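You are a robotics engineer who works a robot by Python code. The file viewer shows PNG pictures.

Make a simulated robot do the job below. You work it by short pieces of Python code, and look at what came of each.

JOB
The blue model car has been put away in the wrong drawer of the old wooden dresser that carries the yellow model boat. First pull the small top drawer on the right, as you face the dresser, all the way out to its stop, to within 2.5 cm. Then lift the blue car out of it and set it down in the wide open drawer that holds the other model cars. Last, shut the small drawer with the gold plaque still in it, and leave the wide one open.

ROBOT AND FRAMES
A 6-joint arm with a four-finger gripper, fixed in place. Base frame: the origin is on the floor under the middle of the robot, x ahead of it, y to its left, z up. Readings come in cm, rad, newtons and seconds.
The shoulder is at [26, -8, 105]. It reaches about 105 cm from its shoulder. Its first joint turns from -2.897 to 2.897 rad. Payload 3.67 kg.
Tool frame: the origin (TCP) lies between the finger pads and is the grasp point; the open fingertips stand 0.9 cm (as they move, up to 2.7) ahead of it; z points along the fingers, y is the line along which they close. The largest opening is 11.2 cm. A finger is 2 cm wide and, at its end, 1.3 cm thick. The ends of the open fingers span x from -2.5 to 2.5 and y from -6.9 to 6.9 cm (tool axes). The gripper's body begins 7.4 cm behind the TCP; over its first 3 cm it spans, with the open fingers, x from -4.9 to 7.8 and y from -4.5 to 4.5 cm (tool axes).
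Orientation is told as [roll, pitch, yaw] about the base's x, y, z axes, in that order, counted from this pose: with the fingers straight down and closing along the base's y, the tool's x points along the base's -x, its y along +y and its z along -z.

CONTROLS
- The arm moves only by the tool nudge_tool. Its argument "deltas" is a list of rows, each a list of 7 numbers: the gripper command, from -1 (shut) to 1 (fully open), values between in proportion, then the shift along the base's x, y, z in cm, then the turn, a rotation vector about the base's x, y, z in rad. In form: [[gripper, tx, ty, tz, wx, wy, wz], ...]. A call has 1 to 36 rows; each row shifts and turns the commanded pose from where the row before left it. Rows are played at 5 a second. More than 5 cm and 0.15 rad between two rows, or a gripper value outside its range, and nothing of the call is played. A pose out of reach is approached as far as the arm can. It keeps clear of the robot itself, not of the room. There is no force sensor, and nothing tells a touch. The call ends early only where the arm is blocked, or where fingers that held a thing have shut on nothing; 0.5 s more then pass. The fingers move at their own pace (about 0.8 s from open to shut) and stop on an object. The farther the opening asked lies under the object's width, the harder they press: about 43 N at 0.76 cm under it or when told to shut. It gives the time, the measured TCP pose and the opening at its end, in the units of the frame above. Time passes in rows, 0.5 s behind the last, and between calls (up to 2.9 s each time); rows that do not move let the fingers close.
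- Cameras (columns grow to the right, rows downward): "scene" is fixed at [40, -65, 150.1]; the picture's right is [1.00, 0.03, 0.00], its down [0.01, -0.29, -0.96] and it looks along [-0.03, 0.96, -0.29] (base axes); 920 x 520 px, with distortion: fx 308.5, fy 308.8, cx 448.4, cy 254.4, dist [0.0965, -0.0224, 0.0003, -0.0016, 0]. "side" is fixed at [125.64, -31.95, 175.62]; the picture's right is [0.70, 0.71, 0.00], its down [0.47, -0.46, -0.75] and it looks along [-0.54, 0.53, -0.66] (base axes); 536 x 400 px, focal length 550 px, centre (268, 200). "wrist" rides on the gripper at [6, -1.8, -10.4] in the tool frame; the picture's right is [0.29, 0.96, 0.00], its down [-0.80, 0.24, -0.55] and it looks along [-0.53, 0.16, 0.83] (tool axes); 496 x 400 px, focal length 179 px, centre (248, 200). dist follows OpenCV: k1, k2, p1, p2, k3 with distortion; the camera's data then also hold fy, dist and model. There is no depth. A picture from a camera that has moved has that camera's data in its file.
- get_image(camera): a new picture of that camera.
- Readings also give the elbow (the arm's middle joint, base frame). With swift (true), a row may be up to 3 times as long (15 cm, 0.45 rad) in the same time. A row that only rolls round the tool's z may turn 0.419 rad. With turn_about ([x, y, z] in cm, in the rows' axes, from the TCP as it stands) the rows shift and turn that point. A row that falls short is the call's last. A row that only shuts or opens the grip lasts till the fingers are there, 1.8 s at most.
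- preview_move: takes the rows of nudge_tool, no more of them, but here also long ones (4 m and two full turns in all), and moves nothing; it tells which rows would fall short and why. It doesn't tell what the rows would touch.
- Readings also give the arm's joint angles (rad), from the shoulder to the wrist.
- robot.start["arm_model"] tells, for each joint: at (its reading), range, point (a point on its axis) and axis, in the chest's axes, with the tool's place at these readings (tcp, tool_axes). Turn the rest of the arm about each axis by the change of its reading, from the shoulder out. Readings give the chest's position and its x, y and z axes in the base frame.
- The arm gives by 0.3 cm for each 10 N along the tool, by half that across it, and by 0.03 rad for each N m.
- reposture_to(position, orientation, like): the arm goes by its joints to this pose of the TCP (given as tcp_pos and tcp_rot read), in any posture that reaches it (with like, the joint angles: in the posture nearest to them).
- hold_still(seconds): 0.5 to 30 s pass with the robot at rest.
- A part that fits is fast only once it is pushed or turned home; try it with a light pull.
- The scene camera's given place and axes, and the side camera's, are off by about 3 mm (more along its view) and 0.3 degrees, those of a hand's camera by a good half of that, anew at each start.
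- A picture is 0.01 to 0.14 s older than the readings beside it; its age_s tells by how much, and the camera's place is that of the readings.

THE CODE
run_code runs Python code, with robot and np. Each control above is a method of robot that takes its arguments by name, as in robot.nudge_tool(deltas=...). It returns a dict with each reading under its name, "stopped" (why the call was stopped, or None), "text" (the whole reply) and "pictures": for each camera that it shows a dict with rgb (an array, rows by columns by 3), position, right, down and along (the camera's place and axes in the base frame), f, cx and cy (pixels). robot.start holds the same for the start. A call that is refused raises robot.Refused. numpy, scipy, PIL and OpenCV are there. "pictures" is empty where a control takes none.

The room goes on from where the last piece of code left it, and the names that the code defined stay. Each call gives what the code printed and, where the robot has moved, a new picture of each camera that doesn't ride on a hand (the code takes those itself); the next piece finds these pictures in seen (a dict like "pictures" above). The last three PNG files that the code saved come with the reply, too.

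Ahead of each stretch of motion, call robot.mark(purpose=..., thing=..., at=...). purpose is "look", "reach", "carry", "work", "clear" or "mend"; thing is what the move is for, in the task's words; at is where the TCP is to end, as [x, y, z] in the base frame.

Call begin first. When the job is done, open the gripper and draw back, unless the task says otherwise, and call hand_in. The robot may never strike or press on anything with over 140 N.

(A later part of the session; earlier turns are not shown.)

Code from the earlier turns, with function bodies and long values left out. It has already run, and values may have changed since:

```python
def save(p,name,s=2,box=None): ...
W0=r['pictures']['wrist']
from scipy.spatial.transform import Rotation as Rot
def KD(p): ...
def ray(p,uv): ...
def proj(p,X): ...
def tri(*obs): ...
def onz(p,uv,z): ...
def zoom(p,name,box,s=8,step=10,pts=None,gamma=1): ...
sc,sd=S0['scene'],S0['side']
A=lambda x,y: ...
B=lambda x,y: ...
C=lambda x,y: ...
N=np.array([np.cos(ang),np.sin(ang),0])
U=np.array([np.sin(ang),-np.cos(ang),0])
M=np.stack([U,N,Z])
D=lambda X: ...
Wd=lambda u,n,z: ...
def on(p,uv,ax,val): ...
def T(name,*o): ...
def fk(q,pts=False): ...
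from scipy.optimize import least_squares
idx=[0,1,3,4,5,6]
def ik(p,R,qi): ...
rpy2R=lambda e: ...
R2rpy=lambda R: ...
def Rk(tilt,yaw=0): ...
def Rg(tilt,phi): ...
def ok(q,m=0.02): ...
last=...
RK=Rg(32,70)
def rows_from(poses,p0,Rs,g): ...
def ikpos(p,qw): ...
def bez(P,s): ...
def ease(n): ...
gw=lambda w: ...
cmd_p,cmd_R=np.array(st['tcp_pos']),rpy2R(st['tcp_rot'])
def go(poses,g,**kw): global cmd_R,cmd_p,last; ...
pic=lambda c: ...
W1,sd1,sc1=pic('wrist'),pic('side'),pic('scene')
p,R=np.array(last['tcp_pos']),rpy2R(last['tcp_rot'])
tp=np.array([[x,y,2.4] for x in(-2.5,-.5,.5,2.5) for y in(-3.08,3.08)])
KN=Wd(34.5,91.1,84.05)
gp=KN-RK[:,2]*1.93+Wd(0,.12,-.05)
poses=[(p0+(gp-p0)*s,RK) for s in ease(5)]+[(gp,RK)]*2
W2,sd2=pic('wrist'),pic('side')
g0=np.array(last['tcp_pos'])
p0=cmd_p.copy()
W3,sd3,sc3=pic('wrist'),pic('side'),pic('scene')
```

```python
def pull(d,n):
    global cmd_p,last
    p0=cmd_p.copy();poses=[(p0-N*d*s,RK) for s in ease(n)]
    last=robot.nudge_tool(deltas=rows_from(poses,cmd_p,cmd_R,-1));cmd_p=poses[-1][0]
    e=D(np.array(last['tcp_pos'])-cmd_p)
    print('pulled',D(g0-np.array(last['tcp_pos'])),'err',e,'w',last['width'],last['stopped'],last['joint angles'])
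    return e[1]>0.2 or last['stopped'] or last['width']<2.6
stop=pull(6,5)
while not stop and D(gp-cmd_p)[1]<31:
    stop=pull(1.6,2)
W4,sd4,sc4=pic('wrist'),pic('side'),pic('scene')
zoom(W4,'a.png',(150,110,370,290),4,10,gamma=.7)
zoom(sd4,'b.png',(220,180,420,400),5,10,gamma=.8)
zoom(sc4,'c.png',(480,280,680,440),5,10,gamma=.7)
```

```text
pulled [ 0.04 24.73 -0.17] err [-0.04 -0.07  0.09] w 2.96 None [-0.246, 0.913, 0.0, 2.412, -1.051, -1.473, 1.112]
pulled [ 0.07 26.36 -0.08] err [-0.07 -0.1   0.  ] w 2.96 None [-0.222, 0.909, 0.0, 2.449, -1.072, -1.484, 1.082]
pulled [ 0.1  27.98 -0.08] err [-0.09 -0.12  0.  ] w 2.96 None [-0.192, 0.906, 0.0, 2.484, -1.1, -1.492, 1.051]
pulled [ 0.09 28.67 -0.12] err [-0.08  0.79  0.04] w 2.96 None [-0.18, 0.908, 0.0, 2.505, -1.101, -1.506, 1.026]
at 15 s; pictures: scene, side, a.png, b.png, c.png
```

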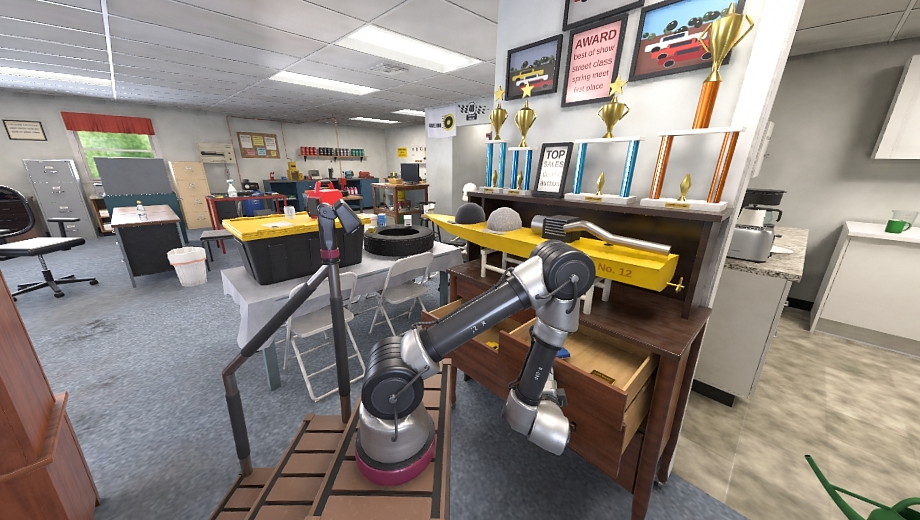

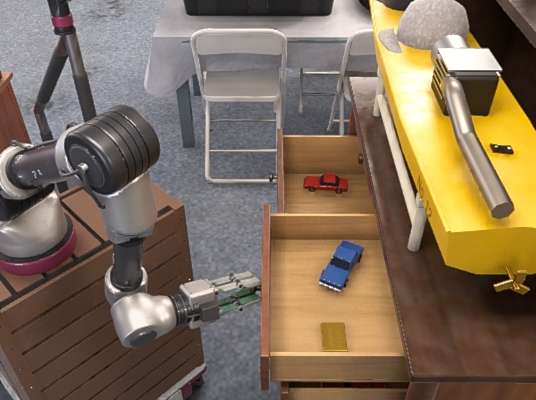

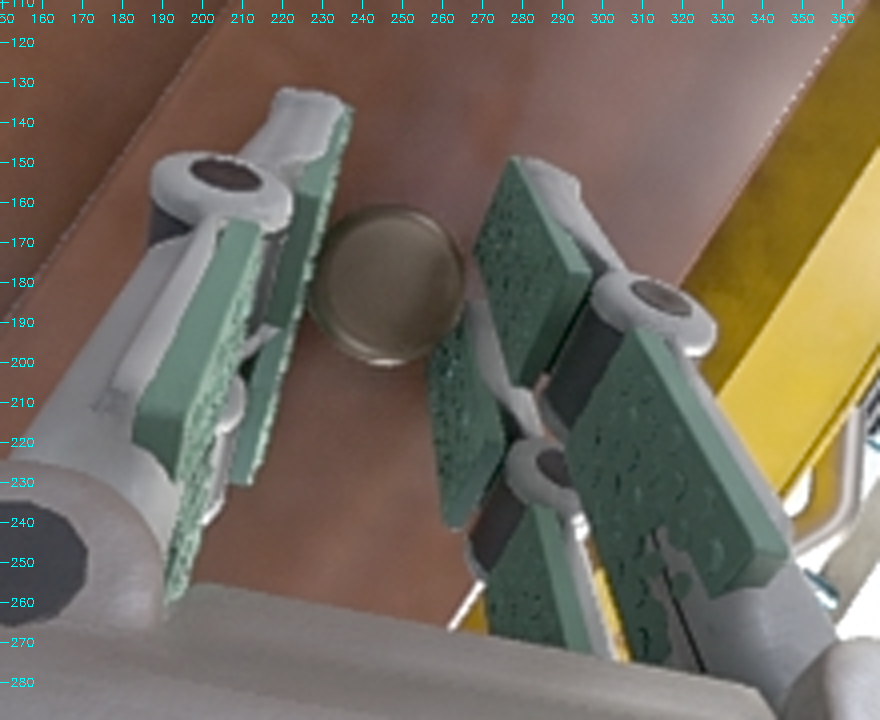

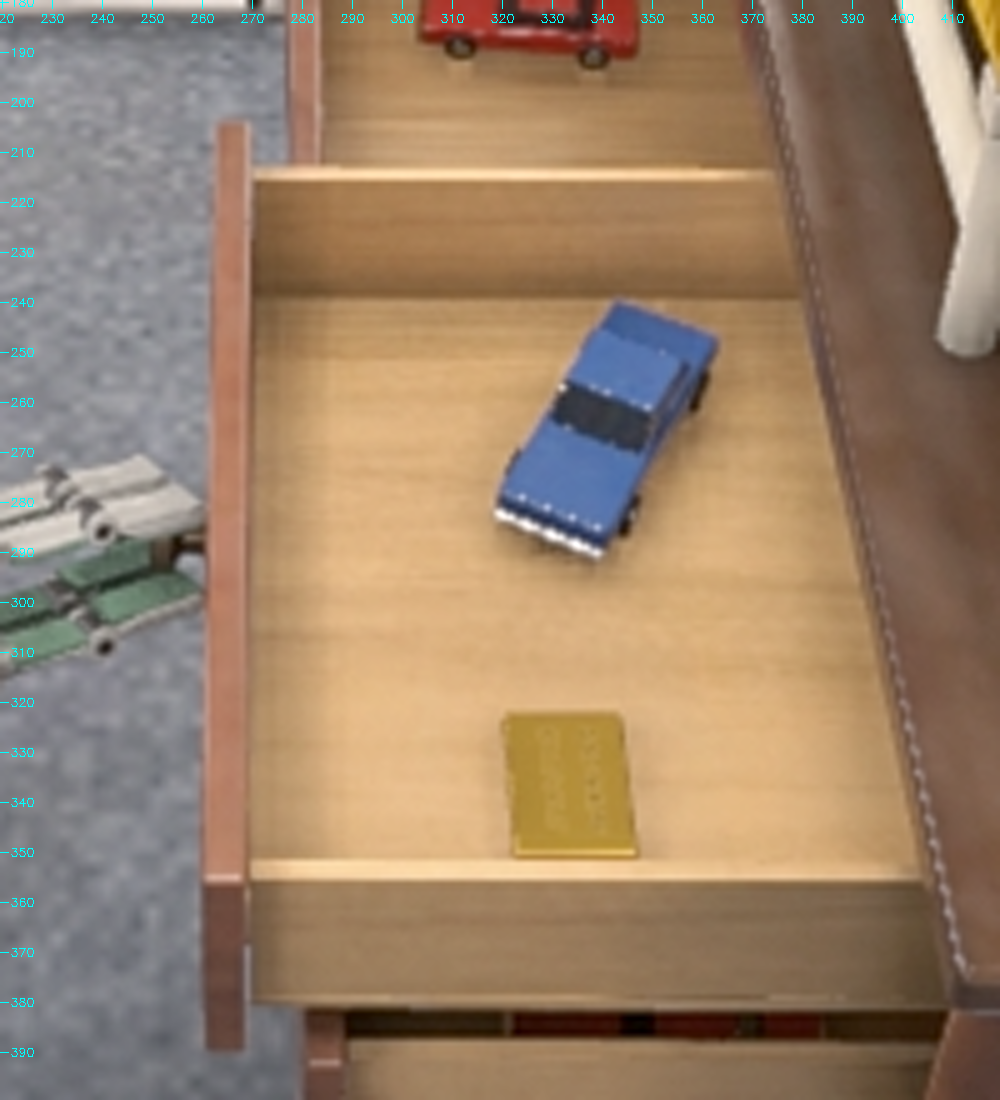

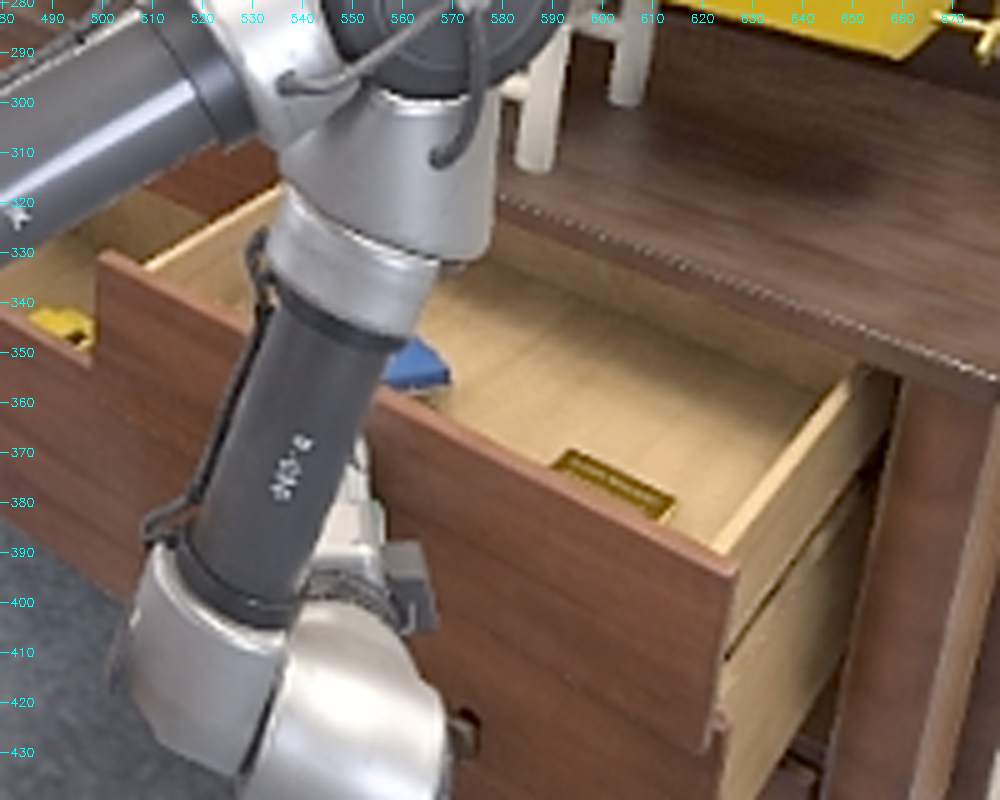

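```python
b=lambda x,y:(220+(x+.5)/5-.5,180+(y+.5)/5-.5)
c=lambda x,y:(480+(x+.5)/5-.5,280+(y+.5)/5-.5)
T('plaque back L',(sd4,b(622,713)),(sc4,c(568,449)))
T('plaque back R',(sd4,b(637,851)),(sc4,c(676,498)))
T('front top L',(sd4,b(219,122)),(sc4,c(100,258)))
T('front top R',(sd4,b(203,882)),(sc4,c(727,576)))
T('side top R',(sd4,b(250,870)),(sc4,c(722,550)))
T('side top L',(sd4,b(253,176)),(sc4,c(147,268)))
T('car hood front corner',(sd4,b(603,528)),(sc4,c(448,369)))
print('floor L edge',on(sd4,b(450,298),0,15.7),'back floor',on(sc4,c(700,350),2,80))
zoom(sd4,'a.png',(308,230,376,300),15,5,gamma=.8)
zoom(sc3,'b.png',(555,318,595,355),20,5,gamma=.8)
zoom(sd,'c.png',(280,160,390,300),8,10,gamma=.8)
```

```text
plaque back L [41.02 81.66 80.51] [0.16, 0.16]
plaque back R [47.79 81.59 80.71] [0.23, 0.23]
front top L [14.15 64.43 89.95] [0.22, 0.22]
front top R [55.2  64.37 89.66] [0.2, 0.2]
side top R [54.51 66.09 89.67] [0.36, 0.36]
side top L [17.26 66.06 89.63] [0.43, 0.43]
car hood front corner [32.55 81.49 82.39] [0.15, 0.15]
floor L edge [15.7  75.76 79.52] back floor [ 42.25 101.76  80.  ]
at 15 s; pictures: a.png, b.png, c.png
```

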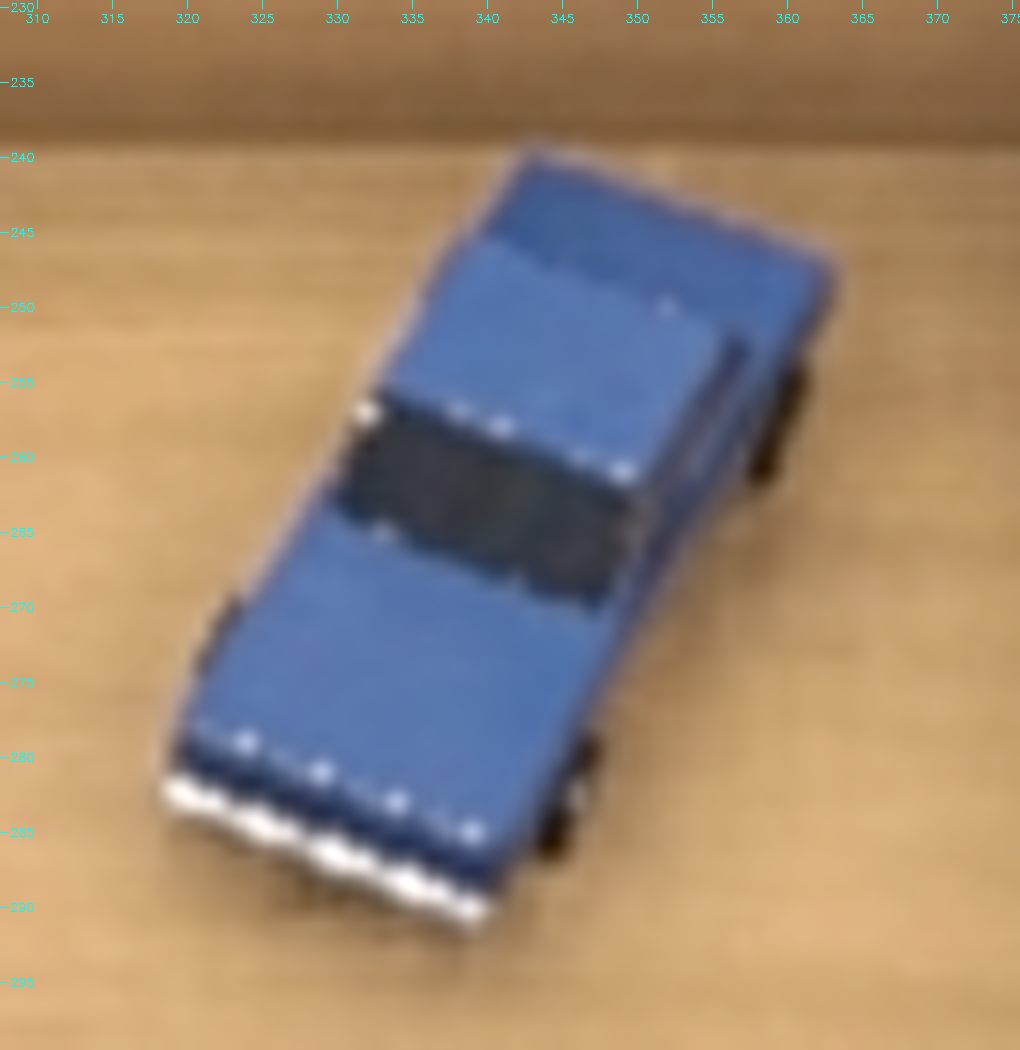

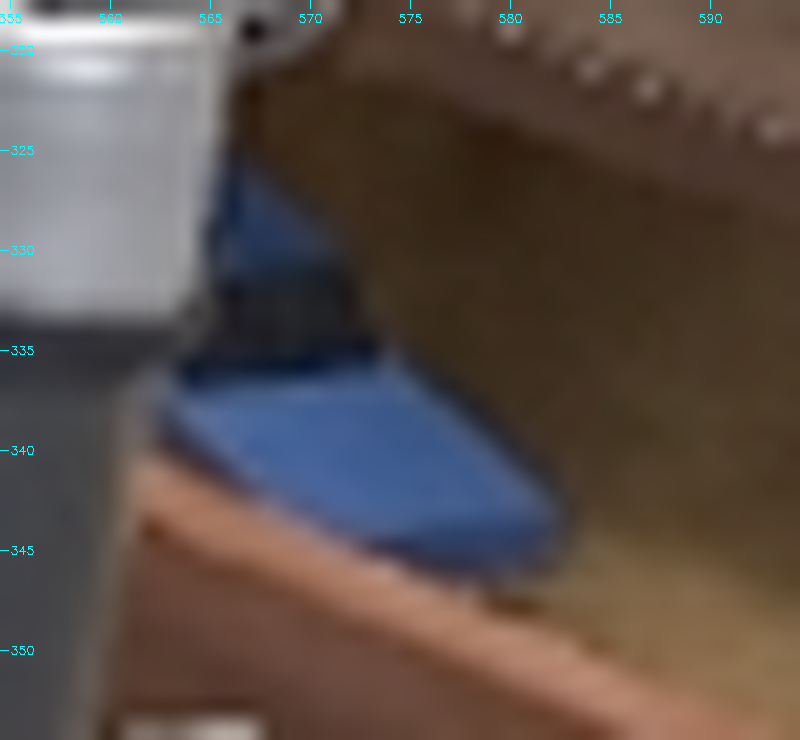

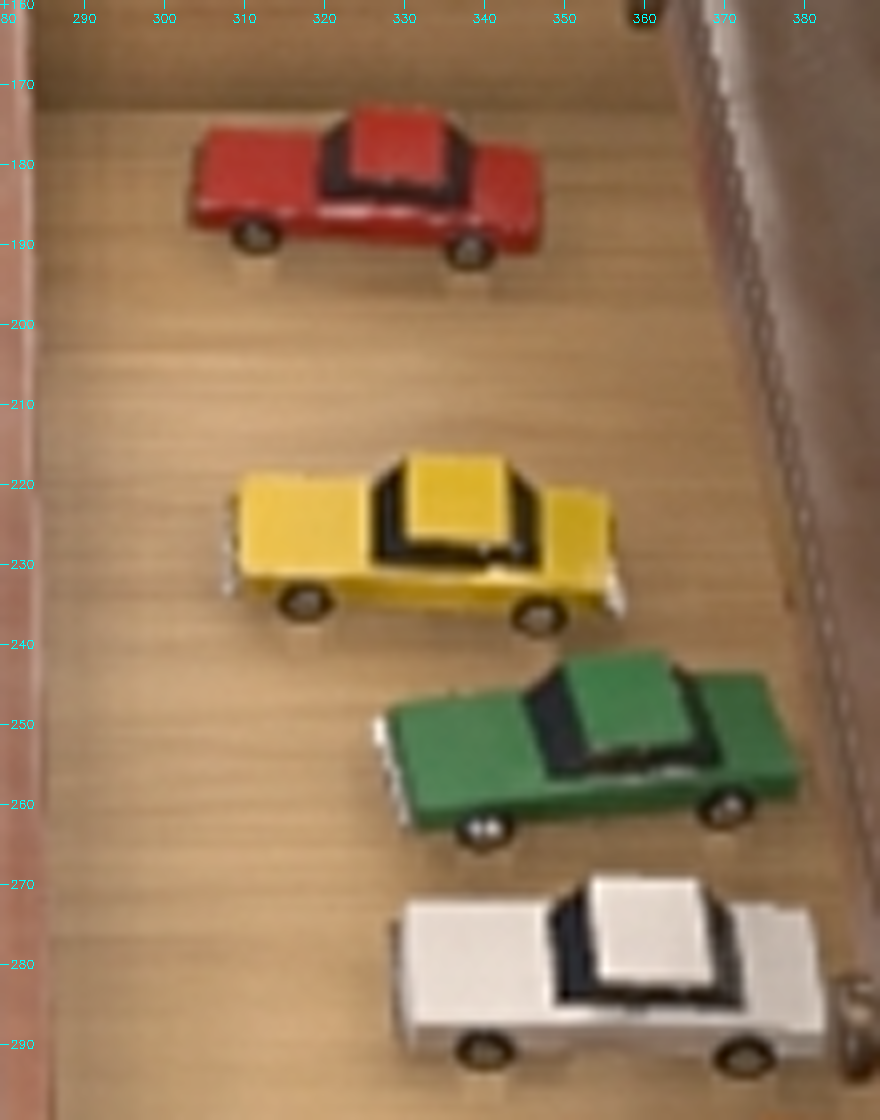

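```python
cs=np.array([on(sd4,uv,2,82.6) for uv in [(319.3,277.5),(341,285.5),(363.3,247.2),(342.7,239.3)]]);print(cs,cs.mean(0))
ax=(cs[2]+cs[3]-cs[0]-cs[1])/2;print('len',np.linalg.norm(ax),'ang from N toward left',np.degrees(np.arctan2(-ax[0],ax[1])),'w',np.linalg.norm(cs[1]-cs[0]),np.linalg.norm(cs[2]-cs[3]))
print('roof',np.array([on(sd4,uv,2,84.1) for uv in [(332.5,255),(350,261),(355.5,251),(338.5,245)]]))
# wide drawer floor height
T('wide back R floor corner?',(W1,C(88,368)),(sc,A(300,392)))
for z in (60,61,62,63):
    print(z,'scene back edge',on(sc,A(300,392),2,z),on(sc,A(620,540),2,z),'wrist back edge',on(W1,C(88,368),2,z),on(W1,C(250,135),2,z),'side left edge',on(sd,(300,173),2,z))
T('yellow roof',(sd,(336.5,221.5)),(W0,C(583,447)))
T('white roof',(sd,(360.7,275.5)),(W0,C(485,503)),(sc,A(538,562)))
T('green roof',(sd,(358,247)),(W0,C(541,483)),(sc,A(460,518)))
zoom(W0,'a.png',(205,195,315,270),9,10,gamma=.8)
zoom(sc,'b.png',(445,300,575,390),8,10,gamma=.7)
```

```text
[[30.74 76.98 82.6 ]
 [33.01 81.58 82.6 ]
 [21.35 87.92 82.6 ]
 [18.76 83.34 82.6 ]] [25.96 82.46 82.6 ]
len 13.41253375132337 ang from N toward left 61.773233476275706 w 5.129097839459006 5.262531872616759
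roof [[25.31 80.25 84.1 ]
 [27.13 84.03 84.1 ]
 [24.02 85.63 84.1 ]
 [22.13 81.9  84.1 ]]
wide back R floor corner? [ 23.59  39.49 108.3 ] [0.33, 0.33]
60 scene back edge [-35.63 106.93  60.  ] [ 14.4  108.43  60.  ] wrist back edge [ 53.32 106.9   60.  ] [ 30.47 106.24  60.  ] side left edge [-35.45  76.1   60.  ]
61 scene back edge [-34.41 105.55  61.  ] [ 15.06 107.03  61.  ] wrist back edge [ 52.7 105.5  61. ] [ 30.81 104.86  61.  ] side left edge [-34.18  76.01  61.  ]
62 scene back edge [-33.19 104.17  62.  ] [ 15.73 105.63  62.  ] wrist back edge [ 52.08 104.09  62.  ] [ 31.15 103.48  62.  ] side left edge [-32.9   75.92  62.  ]
63 scene back edge [-31.97 102.78  63.  ] [ 16.39 104.23  63.  ] wrist back edge [ 51.46 102.68  63.  ] [ 31.49 102.1   63.  ] side left edge [-31.63  75.84  63.  ]
yellow roof [-7.05 85.73 64.28] [0.13, 0.13]
white roof [13.9  90.39 64.6 ] [0.38, 0.44, 0.71]
green roof [ 2.93 91.13 64.15] [0.44, 0.61, 0.91]
at 15 s; pictures: a.png, b.png
```

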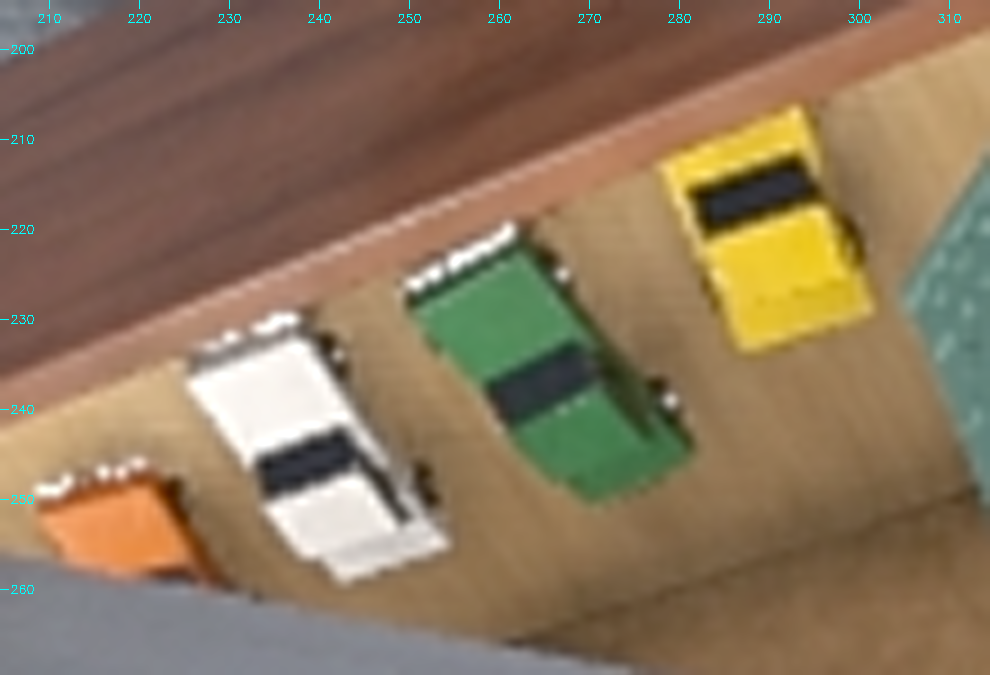

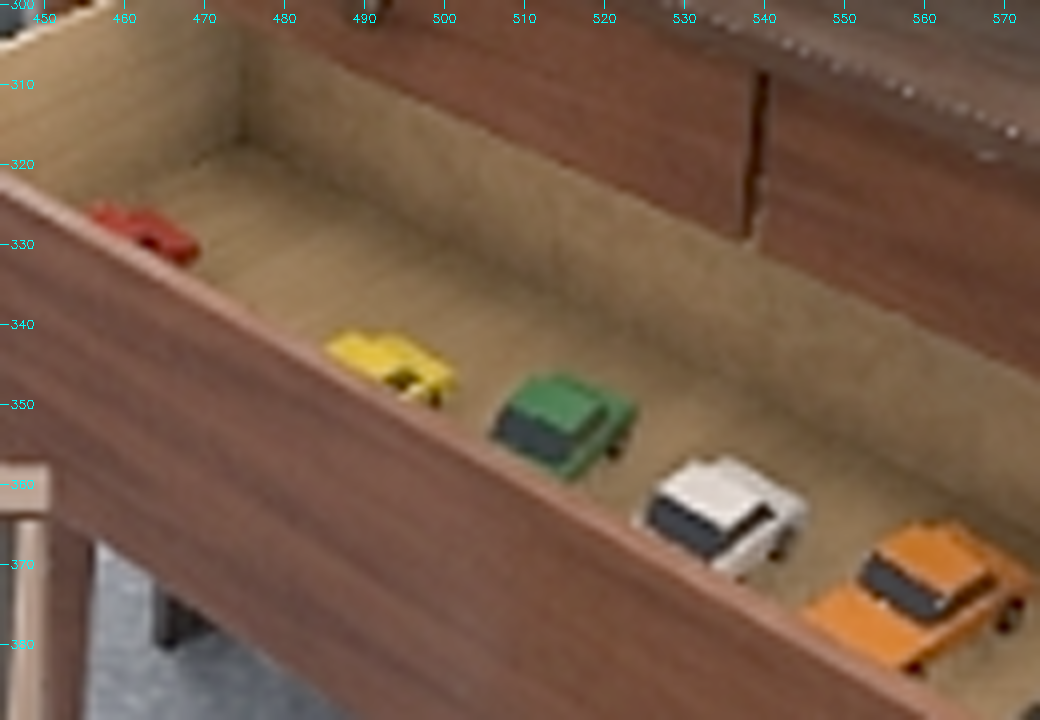

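```python
print('boat edge',[on(sd,B(*uv),2,117) for uv in [(1340,695),(1215,370),(1150,190),(1112,20)]])
def Rc(lean,yaw): return Rk(90-lean,yaw)@np.diag([-1.,-1,1])
LEAN=14
RC=Rc(LEAN,62.3);RP=Rc(LEAN,0)
tipC=Wd(26.0,82.45,81.1)+ (RC[:,2]*[1,1,0])*.7
gC=tipC-2.5*RC[:,2]
gP=Wd(-17,84,61.4)+(RP[:,2]*[1,1,0])*.7-2.5*RP[:,2]
qC,e=ik(gC,RC,[-.8,.9,0,1.4,0,.8,-1]);print(D(gC),qC,e)
qP,e=ik(gP,RP,[-1.4,1.4,0,.8,0,.8,.6]);print(D(gP),qP,e)
def hand(w):
    tz=np.interp(w,[0,3,5.2,6.2,8,11.2],[2.7,2.7,2.5,2.35,2.0,.9]);P=[]
    for x in np.linspace(-2.5,2.5,6):
        for s in(-1,1):
            P+=[[x,s*w/2,tz],[x,s*(w/2+1.3),tz],[x,s*(w/2+1.5),tz-2],[x,s*(w/2+2.1),tz-4.2],[x,s*(w/4+3),tz-7]]
    P+=[[x,y,z] for x in(-2.8,0,2.8) for y in(-4.2,0,4.2) for z in(-7.4,-10,-13)]
    P+=[[-4.9,y,z] for y in(-2,2) for z in(-7.4,-12)]+[[8.2,y,z] for y in(-3.8,0) for z in(-9.5,-13)]
    return np.array(P)
def boxes(out):
    return dict(top=([-42,90,90.3],[61,136,92.8]),carc=([-40,93,30],[59,136,91]),
      sfront=([13.5,93.1-out,78.3],[55.4,94.9-out,89.9]),sL=([14.8,94-out,79],[17,94,89.5]),sR=([53,94-out,79],[55,94,89.5]),sfloor=([15,94-out,78.5],[55,94,80.1]),
      knobR=([33,90.5-out,82.5],[36,93.2-out,85.5]),knobL=([-13.9,90.4,82.5],[-10.4,93.2,85.8]),
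      wfront=([-37.2,68.5,58],[55.6,70.4,77.5]),wL=([-36.5,70,58],[-35,94,77]),
      yellow=([-9.9,77.2,60],[-4,92,64.4]),red=([-30.5,76.8,60],[-24.3,91.4,64.4]),boat=([-70,89,106],[52,115,122]))
def clear(P,bx):
    Q=P@M.T;res=[]
    for k,(lo,hi) in bx.items():
        d=np.maximum(np.array(lo)-Q,Q-np.array(hi));dd=np.linalg.norm(np.maximum(d,0),axis=1)+np.minimum(d.max(1),0)
        res.append((round(float(dd.min()),1),k))
    return sorted(res)[:2]
def check(poses,ws,qi,out=28.7,extra=None):
    q=np.array(qi);pp,RR=cmd_p,cmd_R
    for (p,R),w in zip(poses,np.broadcast_to(ws,len(poses))):
        q,e=ik(p,R,q);H=hand(w) if extra is None else np.r_[hand(w),extra]
        print(D(p).round(1),q,'%.1f %.2f'%(np.linalg.norm(p-pp),Rot.from_matrix(R@RR.T).magnitude()),clear(p+H@R.T,boxes(out)),'wr',clear(fk(q,True)[2][5:6],boxes(out))[0],'' if e<.01 and ok(q,0) else 'LIMIT');pp,RR=p,R
pk=cmd_p+N*.8
qk,_=ik(pk,RK,last['joint angles'])
back=pk-RK[:,2]*2.6+U*.6
qb,_=ik(back,RK,qk)
hov=gC-RC[:,2]*8.5-N*1.2
qh,_=ik(hov,RC,qC)
poses=[(pk,RK),(pk,RK),(pk+(back-pk)*.4,RK),(back,RK)]
n=24
for s in ease(n):
    p=bez([back,Wd(41,55,92),Wd(38,58,103),Wd(31,77,100),hov],s)
    q=ikpos(p,qb+(qh-qb)*s);poses.append((p,fk(q)[1]))
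poses[-1]=(hov,RC)
ws=np.r_[3,5.5,5.5,5.5,np.interp(np.arange(n),[0,8,18,n],[5.5,5.5,8.2,8.2])]
check(poses,ws,qk)
```

```text
boat edge [array([ 51.27,  92.92, 117.  ]), array([ 21.25,  92.03, 117.  ]), array([ -3.59,  91.62, 117.  ]), array([-36.69,  93.19, 117.  ])]
[26.39 82.25 83.53] [-0.77  0.91  0.    1.31  0.3   0.83 -1.29] 6.655526480817107e-14
[-17.    83.56  63.83] [-1.44  1.52  0.    0.65 -0.21  0.79  0.78] 3.579123582531155e-14
[35.5 60.6 84.3] [-0.18  0.92  0.    2.49 -1.11 -1.5   1.03] 0.8 0.00 [(-0.2, 'knobR'), (0.2, 'sfront')] wr (23.9, 'sfront') 
[35.5 60.6 84.3] [-0.18  0.92  0.    2.49 -1.11 -1.5   1.03] 0.0 0.00 [(0.4, 'sfront'), (0.8, 'knobR')] wr (23.9, 'sfront') 
[36.2 59.7 84.5] [-0.14  0.91  0.    2.5  -1.15 -1.49  1.02] 1.2 0.00 [(0.9, 'knobR'), (1.3, 'sfront')] wr (24.8, 'sfront') 
[37.4 58.4 84.8] [-0.08  0.9   0.    2.51 -1.2  -1.48  1.02] 1.8 0.00 [(1.9, 'knobR'), (2.6, 'sfront')] wr (26.1, 'sfront') 
[37.6 58.1 85.3] [-0.09  0.86  0.    2.53 -1.17 -1.44  0.98] 0.6 0.07 [(2.2, 'knobR'), (2.8, 'sfront')] wr (26.3, 'sfront') 
[37.9 57.9 86.1] [-0.09  0.8   0.    2.56 -1.14 -1.38  0.92] 0.8 0.10 [(2.8, 'knobR'), (3.1, 'sfront')] wr (26.7, 'sfront') 
[38.2 57.6 87. ] [-0.11  0.74  0.    2.59 -1.09 -1.31  0.85] 1.0 0.12 [(3.3, 'sfront'), (3.5, 'knobR')] wr (27.1, 'sfront') LIMIT
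[38.5 57.4 88.1] [-0.13  0.66  0.    2.61 -1.04 -1.23  0.77] 1.1 0.14 [(3.6, 'sfront'), (4.1, 'knobR')] wr (27.7, 'sfront') LIMIT
[38.7 57.3 89.3] [-0.17  0.58  0.    2.63 -0.99 -1.13  0.68] 1.2 0.15 [(3.6, 'sfront'), (4.7, 'knobR')] wr (28.4, 'sfront') LIMIT
[38.8 57.4 90.6] [-0.21  0.49  0.    2.64 -0.92 -1.03  0.58] 1.3 0.16 [(3.5, 'sfront'), (5.2, 'knobR')] wr (29.1, 'sfront') LIMIT
[38.7 57.7 92. ] [-0.27  0.41  0.    2.65 -0.85 -0.92  0.47] 1.4 0.17 [(3.3, 'sfront'), (5.6, 'knobR')] wr (29.7, 'sfront') LIMIT
[38.6 58.3 93.4] [-0.33  0.34  0.    2.64 -0.78 -0.8   0.36] 1.5 0.16 [(3.8, 'sfront'), (6.0, 'knobR')] wr (30.3, 'sfront') LIMIT
[38.2 59.1 94.7] [-0.4   0.29  0.    2.61 -0.7  -0.67  0.24] 1.6 0.16 [(4.2, 'sfront'), (6.5, 'knobR')] wr (30.6, 'sfront') LIMIT
[37.7 60.3 95.9] [-0.48  0.25  0.    2.58 -0.62 -0.54  0.12] 1.7 0.15 [(4.3, 'sfront'), (6.9, 'knobR')] wr (30.7, 'sfront') LIMIT
[37.1 61.7 96.9] [-0.55  0.22  0.    2.52 -0.54 -0.41 -0.01] 1.9 0.14 [(4.6, 'sfront'), (7.2, 'knobR')] wr (30.7, 'sfront') 
[36.3 63.4 97.7] [-0.61  0.22  0.    2.45 -0.46 -0.28 -0.13] 2.0 0.12 [(4.1, 'sfront'), (7.6, 'knobR')] wr (30.4, 'sfront') 
[35.5 65.3 98.2] [-0.67  0.23  0.    2.36 -0.38 -0.15 -0.26] 2.1 0.11 [(3.8, 'sfront'), (8.0, 'knobR')] wr (30.1, 'sfront') 
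[34.6 67.3 98.4] [-0.71  0.26  0.    2.27 -0.3  -0.02 -0.39] 2.2 0.10 [(3.8, 'sfront'), (8.2, 'knobR')] wr (29.7, 'sfront') 
[33.7 69.4 98.3] [-0.75  0.31  0.    2.16 -0.22  0.11 -0.51] 2.3 0.09 [(3.8, 'sfront'), (8.5, 'knobR')] wr (29.4, 'sfront') 
[32.7 71.5 98. ] [-0.77  0.36  0.    2.05 -0.14  0.24 -0.63] 2.3 0.09 [(4.0, 'sfront'), (9.0, 'knobR')] wr (28.9, 'boat') 
[31.8 73.4 97.4] [-0.78  0.42  0.    1.93 -0.07  0.36 -0.74] 2.2 0.08 [(4.6, 'sfront'), (9.6, 'knobR')] wr (25.6, 'boat') 
[31.  75.2 96.7] [-0.79  0.48  0.    1.82 -0.    0.47 -0.85] 2.1 0.08 [(5.3, 'sfront'), (9.7, 'sL')] wr (22.5, 'boat') 
[30.3 76.6 95.8] [-0.78  0.54  0.    1.71  0.06  0.57 -0.95] 1.9 0.08 [(6.0, 'sfront'), (7.8, 'top')] wr (19.7, 'boat') 
[29.6 77.8 94.9] [-0.78  0.6   0.    1.62  0.12  0.67 -1.04] 1.6 0.08 [(6.2, 'top'), (6.7, 'sfront')] wr (17.3, 'boat') 
[29.1 78.8 94. ] [-0.77  0.65  0.    1.54  0.17  0.75 -1.12] 1.4 0.07 [(5.1, 'top'), (7.2, 'sfront')] wr (15.3, 'boat') 
[28.7 79.4 93.1] [-0.76  0.7   0.    1.47  0.22  0.82 -1.19] 1.2 0.07 [(4.4, 'top'), (6.7, 'boat')] wr (13.6, 'boat') 
[28.4 79.8 92.4] [-0.75  0.73  0.    1.41  0.25  0.88 -1.24] 0.9 0.06 [(4.0, 'top'), (6.0, 'boat')] wr (12.4, 'boat') 
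[28.2 80.1 91.8] [-0.75  0.76  0.    1.37  0.28  0.92 -1.29] 0.7 0.04 [(3.8, 'top'), (5.5, 'boat')] wr (11.6, 'boat')
at 15 s; pictures: none, as the robot has not moved
```

```python
def sdist(P,bx):
    Q=P@M.T;lo=np.array([v[0] for v in bx.values()],float)[:,None];hi=np.array([v[1] for v in bx.values()],float)[:,None]
    d=np.maximum(lo-Q,Q-hi);return (np.linalg.norm(np.maximum(d,0),axis=2)+np.minimum(d.max(2),0)).min()
def jplan(qa,qb,wfun,out,cl,init=None,extra=None,ns=20):
    bx=boxes(out);S=np.linspace(0,1,ns+1)
    lin=np.array([qa+(qb-qa)*t for t in(.25,.5,.75)])
    Hs=[hand(wfun(s)) if extra is None else np.r_[hand(wfun(s)),extra] for s in S]
    def ctrl(x):
        c=lin.copy();c[:,idx]+=x.reshape(3,6);return [qa,*c,qb]
    def f(x):
        Q=np.array([bez(ctrl(x),s) for s in S]);F=[fk(q) for q in Q];P=np.array([a for a,_ in F])
        d=np.array([sdist(p+H@R.T,bx) for (p,R),H in zip(F,Hs)])
        return np.r_[x*2,np.diff(P,axis=0).ravel()*.3,np.diff(P,2,axis=0).ravel()*1.0,3*np.maximum(0,cl(S)-d),300*np.maximum(0,Q[:,3]-2.535)]
    x0=np.zeros(18) if init is None else (np.array(init)-lin)[:,idx].ravel()
    return ctrl(least_squares(f,x0,max_nfev=25,diff_step=None,x_scale=.1).x)
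init=[ikpos(p,qb+(qh-qb)*s) for p,s in((Wd(42,57,93),.25),(Wd(38,62,101),.5),(Wd(32,75,100),.75))]
ct=jplan(qb,qh,lambda s:np.interp(s,[0,.35,.8,1],[5.5,5.5,8.2,8.2]),28.7,lambda S:np.interp(S,[0,.25,1],[1.9,3.2,3.2]),init)
poses=[(pk,RK),(pk,RK),(pk+(back-pk)*.4,RK),(back,RK)]
n=22;t=np.linspace(0,1,n+1)[1:];S=t+.6*t*t*(1-t)
poses+=[fk(bez(ct,s)) for s in S]
poses[-1]=(hov,RC)
ws=np.r_[3,5.5,5.5,5.5,np.interp(S,[0,.35,.8,1],[5.5,5.5,8.2,8.2])]
check(poses,ws,qk)
g=gw(ws);g[0]=-1
print(robot.preview_move(deltas=rows_from(poses,cmd_p,cmd_R,g))['text'])
```

```text
[35.5 60.6 84.3] [-0.18  0.92  0.    2.49 -1.11 -1.5   1.03] 0.8 0.00 [(-0.2, 'knobR'), (0.2, 'sfront')] wr (23.9, 'sfront') 
[35.5 60.6 84.3] [-0.18  0.92  0.    2.49 -1.11 -1.5   1.03] 0.0 0.00 [(0.4, 'sfront'), (0.8, 'knobR')] wr (23.9, 'sfront') 
[36.2 59.7 84.5] [-0.14  0.91  0.    2.5  -1.15 -1.49  1.02] 1.2 0.00 [(0.9, 'knobR'), (1.3, 'sfront')] wr (24.8, 'sfront') 
[37.4 58.4 84.8] [-0.08  0.9   0.    2.51 -1.2  -1.48  1.02] 1.8 0.00 [(1.9, 'knobR'), (2.6, 'sfront')] wr (26.1, 'sfront') 
[39.9 58.3 86.5] [-0.06  0.76  0.    2.53 -1.18 -1.29  0.94] 3.0 0.24 [(2.6, 'sfront'), (2.9, 'knobR')] wr (26.1, 'sfront') 
[42.2 58.1 88. ] [-0.06  0.64  0.    2.53 -1.14 -1.12  0.85] 2.8 0.23 [(2.7, 'sfront'), (4.0, 'knobR')] wr (26.9, 'sfront') 
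[44.2 58.1 89.6] [-0.08  0.54  0.    2.54 -1.09 -0.96  0.75] 2.6 0.21 [(3.0, 'sfront'), (5.4, 'knobR')] wr (27.9, 'sfront') 
[45.8 58.3 91.2] [-0.12  0.45  0.    2.53 -1.03 -0.81  0.64] 2.3 0.20 [(2.8, 'sfront'), (4.9, 'sR')] wr (28.9, 'sfront') 
[46.9 58.8 92.7] [-0.17  0.38  0.    2.51 -0.96 -0.67  0.52] 2.0 0.18 [(3.2, 'sfront'), (4.6, 'sR')] wr (29.6, 'sfront') 
[47.5 59.6 94.2] [-0.23  0.34  0.    2.48 -0.89 -0.54  0.4 ] 1.8 0.16 [(3.8, 'sfront'), (5.0, 'sR')] wr (30.0, 'sfront') 
[47.5 60.8 95.5] [-0.29  0.3   0.    2.45 -0.8  -0.42  0.28] 1.7 0.14 [(4.0, 'sfront'), (5.2, 'sR')] wr (30.2, 'sfront') 
[47.2 62.3 96.5] [-0.36  0.29  0.    2.4  -0.71 -0.31  0.15] 1.8 0.13 [(3.7, 'sfront'), (5.4, 'sR')] wr (30.1, 'sfront') 
[46.4 64.  97.2] [-0.43  0.29  0.    2.34 -0.62 -0.2   0.02] 2.0 0.11 [(3.3, 'sfront'), (5.9, 'sR')] wr (29.8, 'sfront') 
[45.3 65.7 97.6] [-0.49  0.3   0.    2.28 -0.53 -0.09 -0.11] 2.1 0.10 [(3.2, 'sfront'), (6.9, 'sR')] wr (29.4, 'sfront') 
[43.9 67.5 97.8] [-0.55  0.32  0.    2.21 -0.44  0.01 -0.24] 2.3 0.10 [(3.2, 'sfront'), (7.8, 'sR')] wr (29.1, 'sfront') 
[42.4 69.3 97.6] [-0.6   0.35  0.    2.13 -0.36  0.12 -0.36] 2.4 0.09 [(3.2, 'sfront'), (8.7, 'knobR')] wr (28.7, 'sfront') 
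[40.7 71.  97.3] [-0.64  0.39  0.    2.04 -0.27  0.22 -0.49] 2.4 0.09 [(3.3, 'sfront'), (8.3, 'knobR')] wr (28.4, 'sfront') 
[38.9 72.5 96.7] [-0.68  0.43  0.    1.95 -0.19  0.32 -0.6 ] 2.4 0.09 [(3.6, 'sfront'), (8.2, 'knobR')] wr (26.4, 'boat') 
[37.2 73.9 96.1] [-0.7   0.48  0.    1.87 -0.11  0.41 -0.72] 2.3 0.09 [(4.1, 'sfront'), (8.4, 'knobR')] wr (23.8, 'boat') 
[35.5 75.2 95.4] [-0.72  0.52  0.    1.78 -0.04  0.51 -0.82] 2.2 0.09 [(4.7, 'sfront'), (8.6, 'knobR')] wr (21.4, 'boat') 
[33.9 76.3 94.6] [-0.73  0.57  0.    1.7   0.03  0.6  -0.92] 2.1 0.08 [(5.3, 'sfront'), (7.8, 'top')] wr (19.2, 'boat') 
[32.4 77.3 93.9] [-0.74  0.62  0.    1.62  0.09  0.68 -1.02] 1.9 0.08 [(6.0, 'sfront'), (6.6, 'top')] wr (17.2, 'boat') 
[31.1 78.2 93.3] [-0.75  0.66  0.    1.54  0.15  0.75 -1.1 ] 1.7 0.08 [(5.6, 'top'), (6.5, 'sfront')] wr (15.4, 'boat') 
[30.  79.  92.7] [-0.75  0.7   0.    1.48  0.2   0.82 -1.17] 1.5 0.07 [(4.9, 'top'), (7.0, 'sfront')] wr (13.9, 'boat') 
[29.  79.6 92.2] [-0.75  0.73  0.    1.42  0.24  0.88 -1.23] 1.3 0.06 [(4.3, 'top'), (6.2, 'boat')] wr (12.6, 'boat') 
[28.2 80.1 91.8] [-0.75  0.76  0.    1.37  0.28  0.92 -1.29] 1.0 0.05 [(3.8, 'top'), (5.5, 'boat')] wr (11.6, 'boat') 
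would fall short: row 16, 17, 18, 19, 20, 21, 22 (row 16: the arm can't take that pose from this posture; short by 0.7 cm and 0.035 rad; another posture of the arm reaches the last pose)
at 15 s; pictures: scene, side
```

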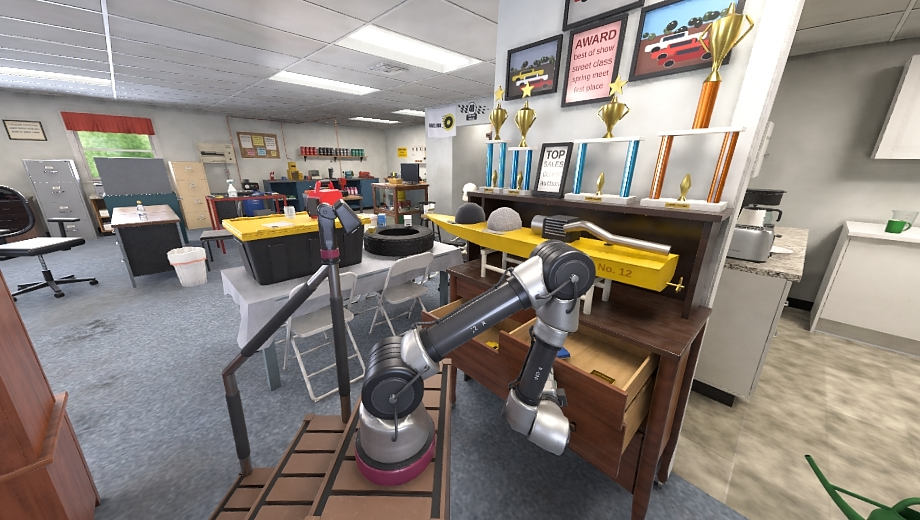

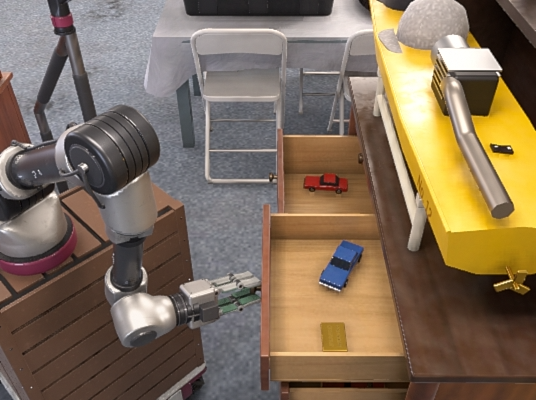

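```python
robot.mark(purpose='clear',thing='knob of the small top drawer on the right',at=list(map(float,back)))
p0=cmd_p.copy()
go([(p0,RK),(p0+(back-p0)*.45,RK),(back,RK)],gw(5.5))
sd5=pic('side')
zoom(sd5,'b.png',(220,180,420,400),5,10,gamma=.8)
print(D(fk(np.array(last['joint angles']))[0]),qb)
```

```text
t: 16.9
tcp_pos: [67.47, 15.0, 85.19]
tcp_rot: [1.383, -0.29, -0.199]
width: 5.49
joint angles: [-0.08, 0.892, 0.0, 2.522, -1.206, -1.487, 1.018]
elbow: [61.64, -4.96, 128.43]
joints allow a turn about the tool's z of: [1.92, -4.014]
chest position: [26.14, 0.03, 104.93]
chest axes: [[1.0, 0.0, -0.0016], [0.0, 1.0, 0.0002], [0.0016, -0.0002, 1.0]]
stopped None tcp [37.2  58.25 85.19] err [-0.15 -0.13  0.37] rot err mrad [ 3.41  3.68 -1.39]
[37.12 58.09 85.26] [-0.08  0.9   0.    2.51 -1.2  -1.48  1.02]
at 17 s; pictures: scene, side, b.png
```

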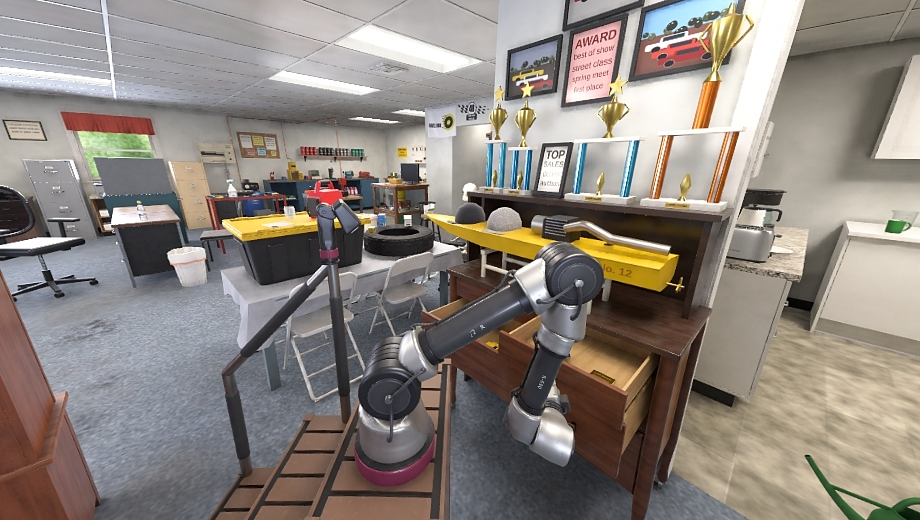

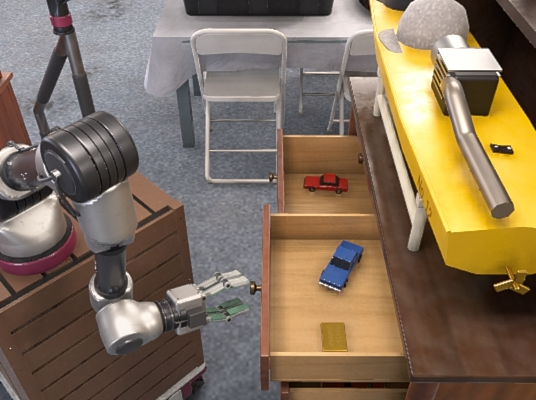

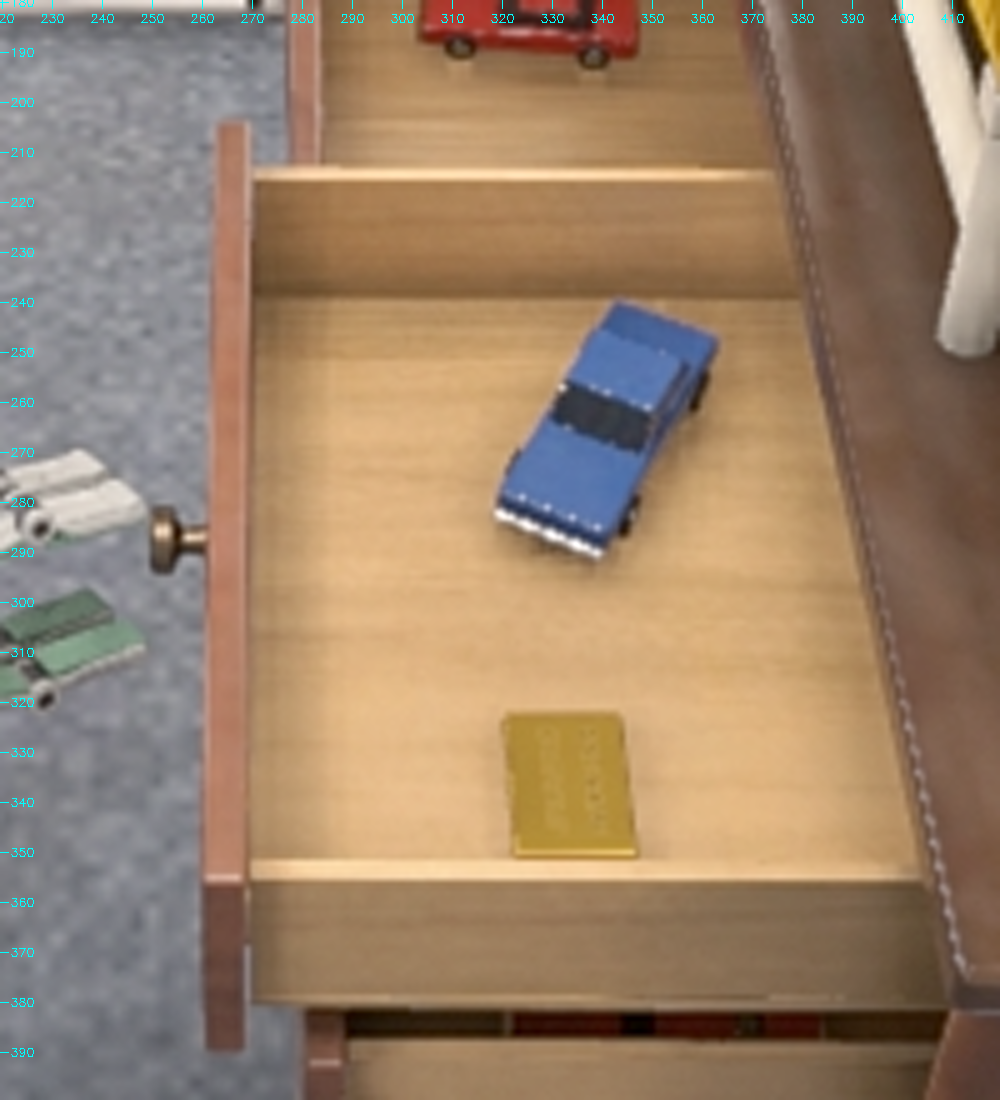

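```python
def jac(q):
    p,R=fk(q);J=[]
    for i in idx:
        d=q.copy();d[i]+=1e-5;p2,R2=fk(d);J.append(np.r_[(p2-p)/30,Rot.from_matrix(R2@R.T).as_rotvec()]/1e-5)
    return np.array(J).T
def resample(fun,dp=4.3,dr=.135,nmin=1,ramp=2.0):
    S=np.linspace(0,1,161);F=[fun(s) for s in S]
    c=np.r_[0,np.cumsum([max(np.linalg.norm(b_[0]-a_[0])/dp,Rot.from_matrix(b_[1]@a_[1].T).magnitude()/dr) for a_,b_ in zip(F,F[1:])])]
    n=nmin
    while True:
        k=np.arange(n);v=np.minimum(1,np.minimum((k+1)/(ramp+.5),(n-k)/(ramp+1.5)))
        if v.sum()>=c[-1]: break
        n+=1
    ss=np.interp(np.cumsum(v)/v.sum()*c[-1],c,S);return [fun(s) for s in ss],ss
cands={}
for d4 in (0,.15,.3,.5,-.15,-.3):
    c2=[x.copy() for x in ct];c2[2][4]+=d4;c2[3][4]+=d4*.7;c2[2][6]-=d4;c2[3][6]-=d4*.7
    poses,S=resample(lambda s:fk(bez(c2,s)),dp=3.5);poses[-1]=(hov,RC)
    ws=np.interp(S,[0,.35,.8,1],[5.5,5.5,8.2,8.2])
    rows=rows_from(poses,cmd_p,cmd_R,gw(ws))
    dets=np.array([np.linalg.det(jac(bez(c2,s))) for s in S])
    print(d4,len(rows),'cross',np.where(np.diff(np.sign(dets)))[0]+2,'clear',min(sdist(p+hand(w)@R.T,boxes(28.7)) for (p,R),w in list(zip(poses,ws))[3:]).round(1),robot.preview_move(deltas=rows)['text'],'|',robot.preview_move(deltas=rows+[[0,0,0,0,*map(float,RC[:,2]*-1.9)]])['text'][:110])
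    cands[d4]=(poses,ws)
```

```text
0 22 cross [15] clear 2.7 would fall short: row 15, 16 (row 15: the arm can't take that pose from this posture; short by 0.9 cm and 0.035 rad; another posture of the arm reaches the last pose) | would fall short: row 15, 16, 17, 18, 19 (row 15: the arm can't take that pose from this posture; short by 0.9
0.15 22 cross [15] clear 2.7 would fall short: row 15, 16 (row 15: the arm can't take that pose from this posture; short by 0.7 cm and 0.035 rad; another posture of the arm reaches the last pose) | would fall short: row 15, 16, 17 (row 15: the arm can't take that pose from this posture; short by 0.7 cm and 
0.3 23 cross [15] clear 2.3 would fall short: row 16 (row 16: the arm can't take that pose from this posture; short by 0.7 cm and 0.017 rad; another posture of the arm reaches the last pose) | would fall short: row 16 (row 16: the arm can't take that pose from this posture; short by 0.7 cm and 0.017 ra
0.5 23 cross [15] clear 1.6 every row is in reach | every row is in reach
-0.15 22 cross [15] clear 2.7 would fall short: row 15, 16, 17 (row 15: the arm can't take that pose from this posture; short by 1.8 cm and 0.07 rad; another posture of the arm reaches the last pose) | would fall short: row 15, 16, 17, 18, 19 (row 15: the arm can't take that pose from this posture; short by 1.8
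-0.3 23 cross [15] clear 2.6 would fall short: row 16, 17 (row 16: the arm can't take that pose from this posture; short by 2.9 cm and 0.122 rad; another posture of the arm reaches the last pose) | would fall short: row 16, 17, 18, 19, 20 (row 16: the arm can't take that pose from this posture; short by 2.9
at 17 s; pictures: scene, side
```

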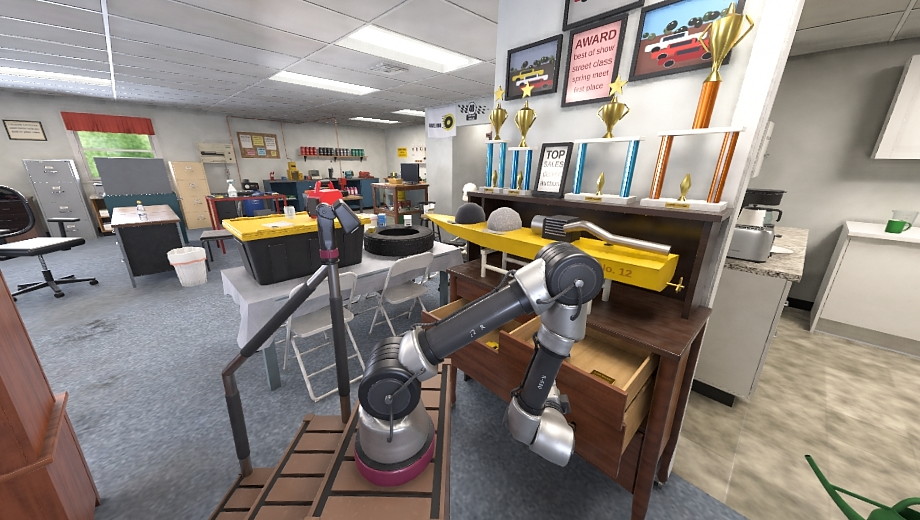

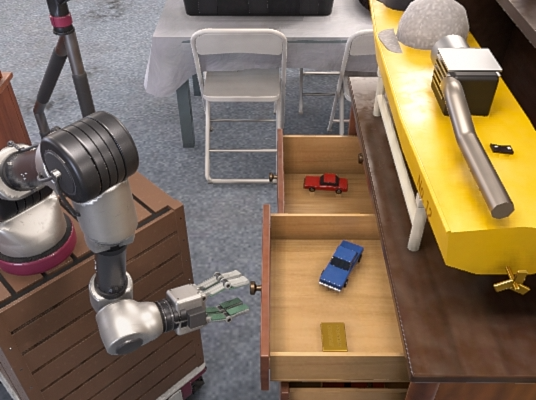

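```python
poses,ws=cands[.5];rows=rows_from(poses,cmd_p,cmd_R,gw(ws))
for a in(2.5,-1.5,-2.3): print(a,robot.preview_move(deltas=rows+[[0,0,0,0,*map(float,RC[:,2]*a)]])['text'])
for sm in (.3,.35,.4,.45,.5):
    qm=bez(ct,sm)
    F=[fk(qm+(qh-qm)*s) for s in np.linspace(0,1,21)]
    print(sm,qm,'det',round(np.linalg.det(jac(qm)),2),D(F[0][0]),D(F[7][0]),D(F[14][0]),np.array([sdist(p+hand(8.2)@R.T,boxes(28.7)) for p,R in F]).round(1))
print(np.linalg.det(jac(qb)),np.linalg.det(jac(qh)))
```

```text
2.5 would fall short: row 24 (row 24: joint 6 at its end (1 is at the shoulder); short by 0.1 cm and 1.082 rad; another posture of the arm reaches the last pose)
-1.5 every row is in reach
-2.3 every row is in reach
0.3 [-0.22  0.34  0.    2.49 -0.89 -0.56  0.42] det -0.96 [47.42 59.54 94.06] [52.64 68.64 92.86] [44.54 75.88 91.42] [ 4.2  3.2  1.9  0.9 -0.2 -0.5 -0.5  0.   0.1  1.   1.5  1.5  1.2  1.4
  2.7  4.6  5.3  5.7  4.9  4.3  3.8]
0.35 [-0.28  0.31  0.    2.46 -0.82 -0.44  0.3 ] det -0.83 [47.56 60.6  95.26] [51.22 69.11 93.94] [43.16 75.97 92.03] [ 4.5  3.3  2.2  1.3  0.4 -0.  -0.3  0.5  1.   1.3  1.9  2.3  2.4  2.8
  4.2  4.9  5.5  5.7  4.9  4.3  3.8]
0.4 [-0.34  0.29  0.    2.41 -0.74 -0.34  0.19] det -0.69 [47.31 61.9  96.24] [49.55 69.75 94.72] [41.7  76.14 92.48] [4.2 3.2 2.3 1.5 1.1 0.8 0.5 0.9 1.6 2.  2.4 3.  3.5 4.1 4.7 5.2 5.7 5.6
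 4.9 4.3 3.8]
0.45 [-0.4   0.29  0.    2.36 -0.65 -0.24  0.07] det -0.54 [46.71 63.38 97.  ] [47.69 70.52 95.23] [40.2  76.37 92.8 ] [3.8 3.  2.3 1.9 1.6 1.4 1.3 1.5 2.  2.6 3.  3.4 3.9 4.4 4.9 5.5 5.9 5.5
 4.8 4.3 3.8]
0.5 [-0.46  0.29  0.    2.31 -0.57 -0.14 -0.05] det -0.36 [45.8  64.99 97.5 ] [45.72 71.38 95.51] [38.7  76.65 93.  ] [3.4 2.9 2.5 2.3 2.  1.8 1.9 2.2 2.6 3.1 3.5 3.9 4.3 4.7 5.2 5.7 6.  5.4
 4.8 4.3 3.8]
-1.5314973410907482 2.99685682788409
at 17 s; pictures: scene, side
```

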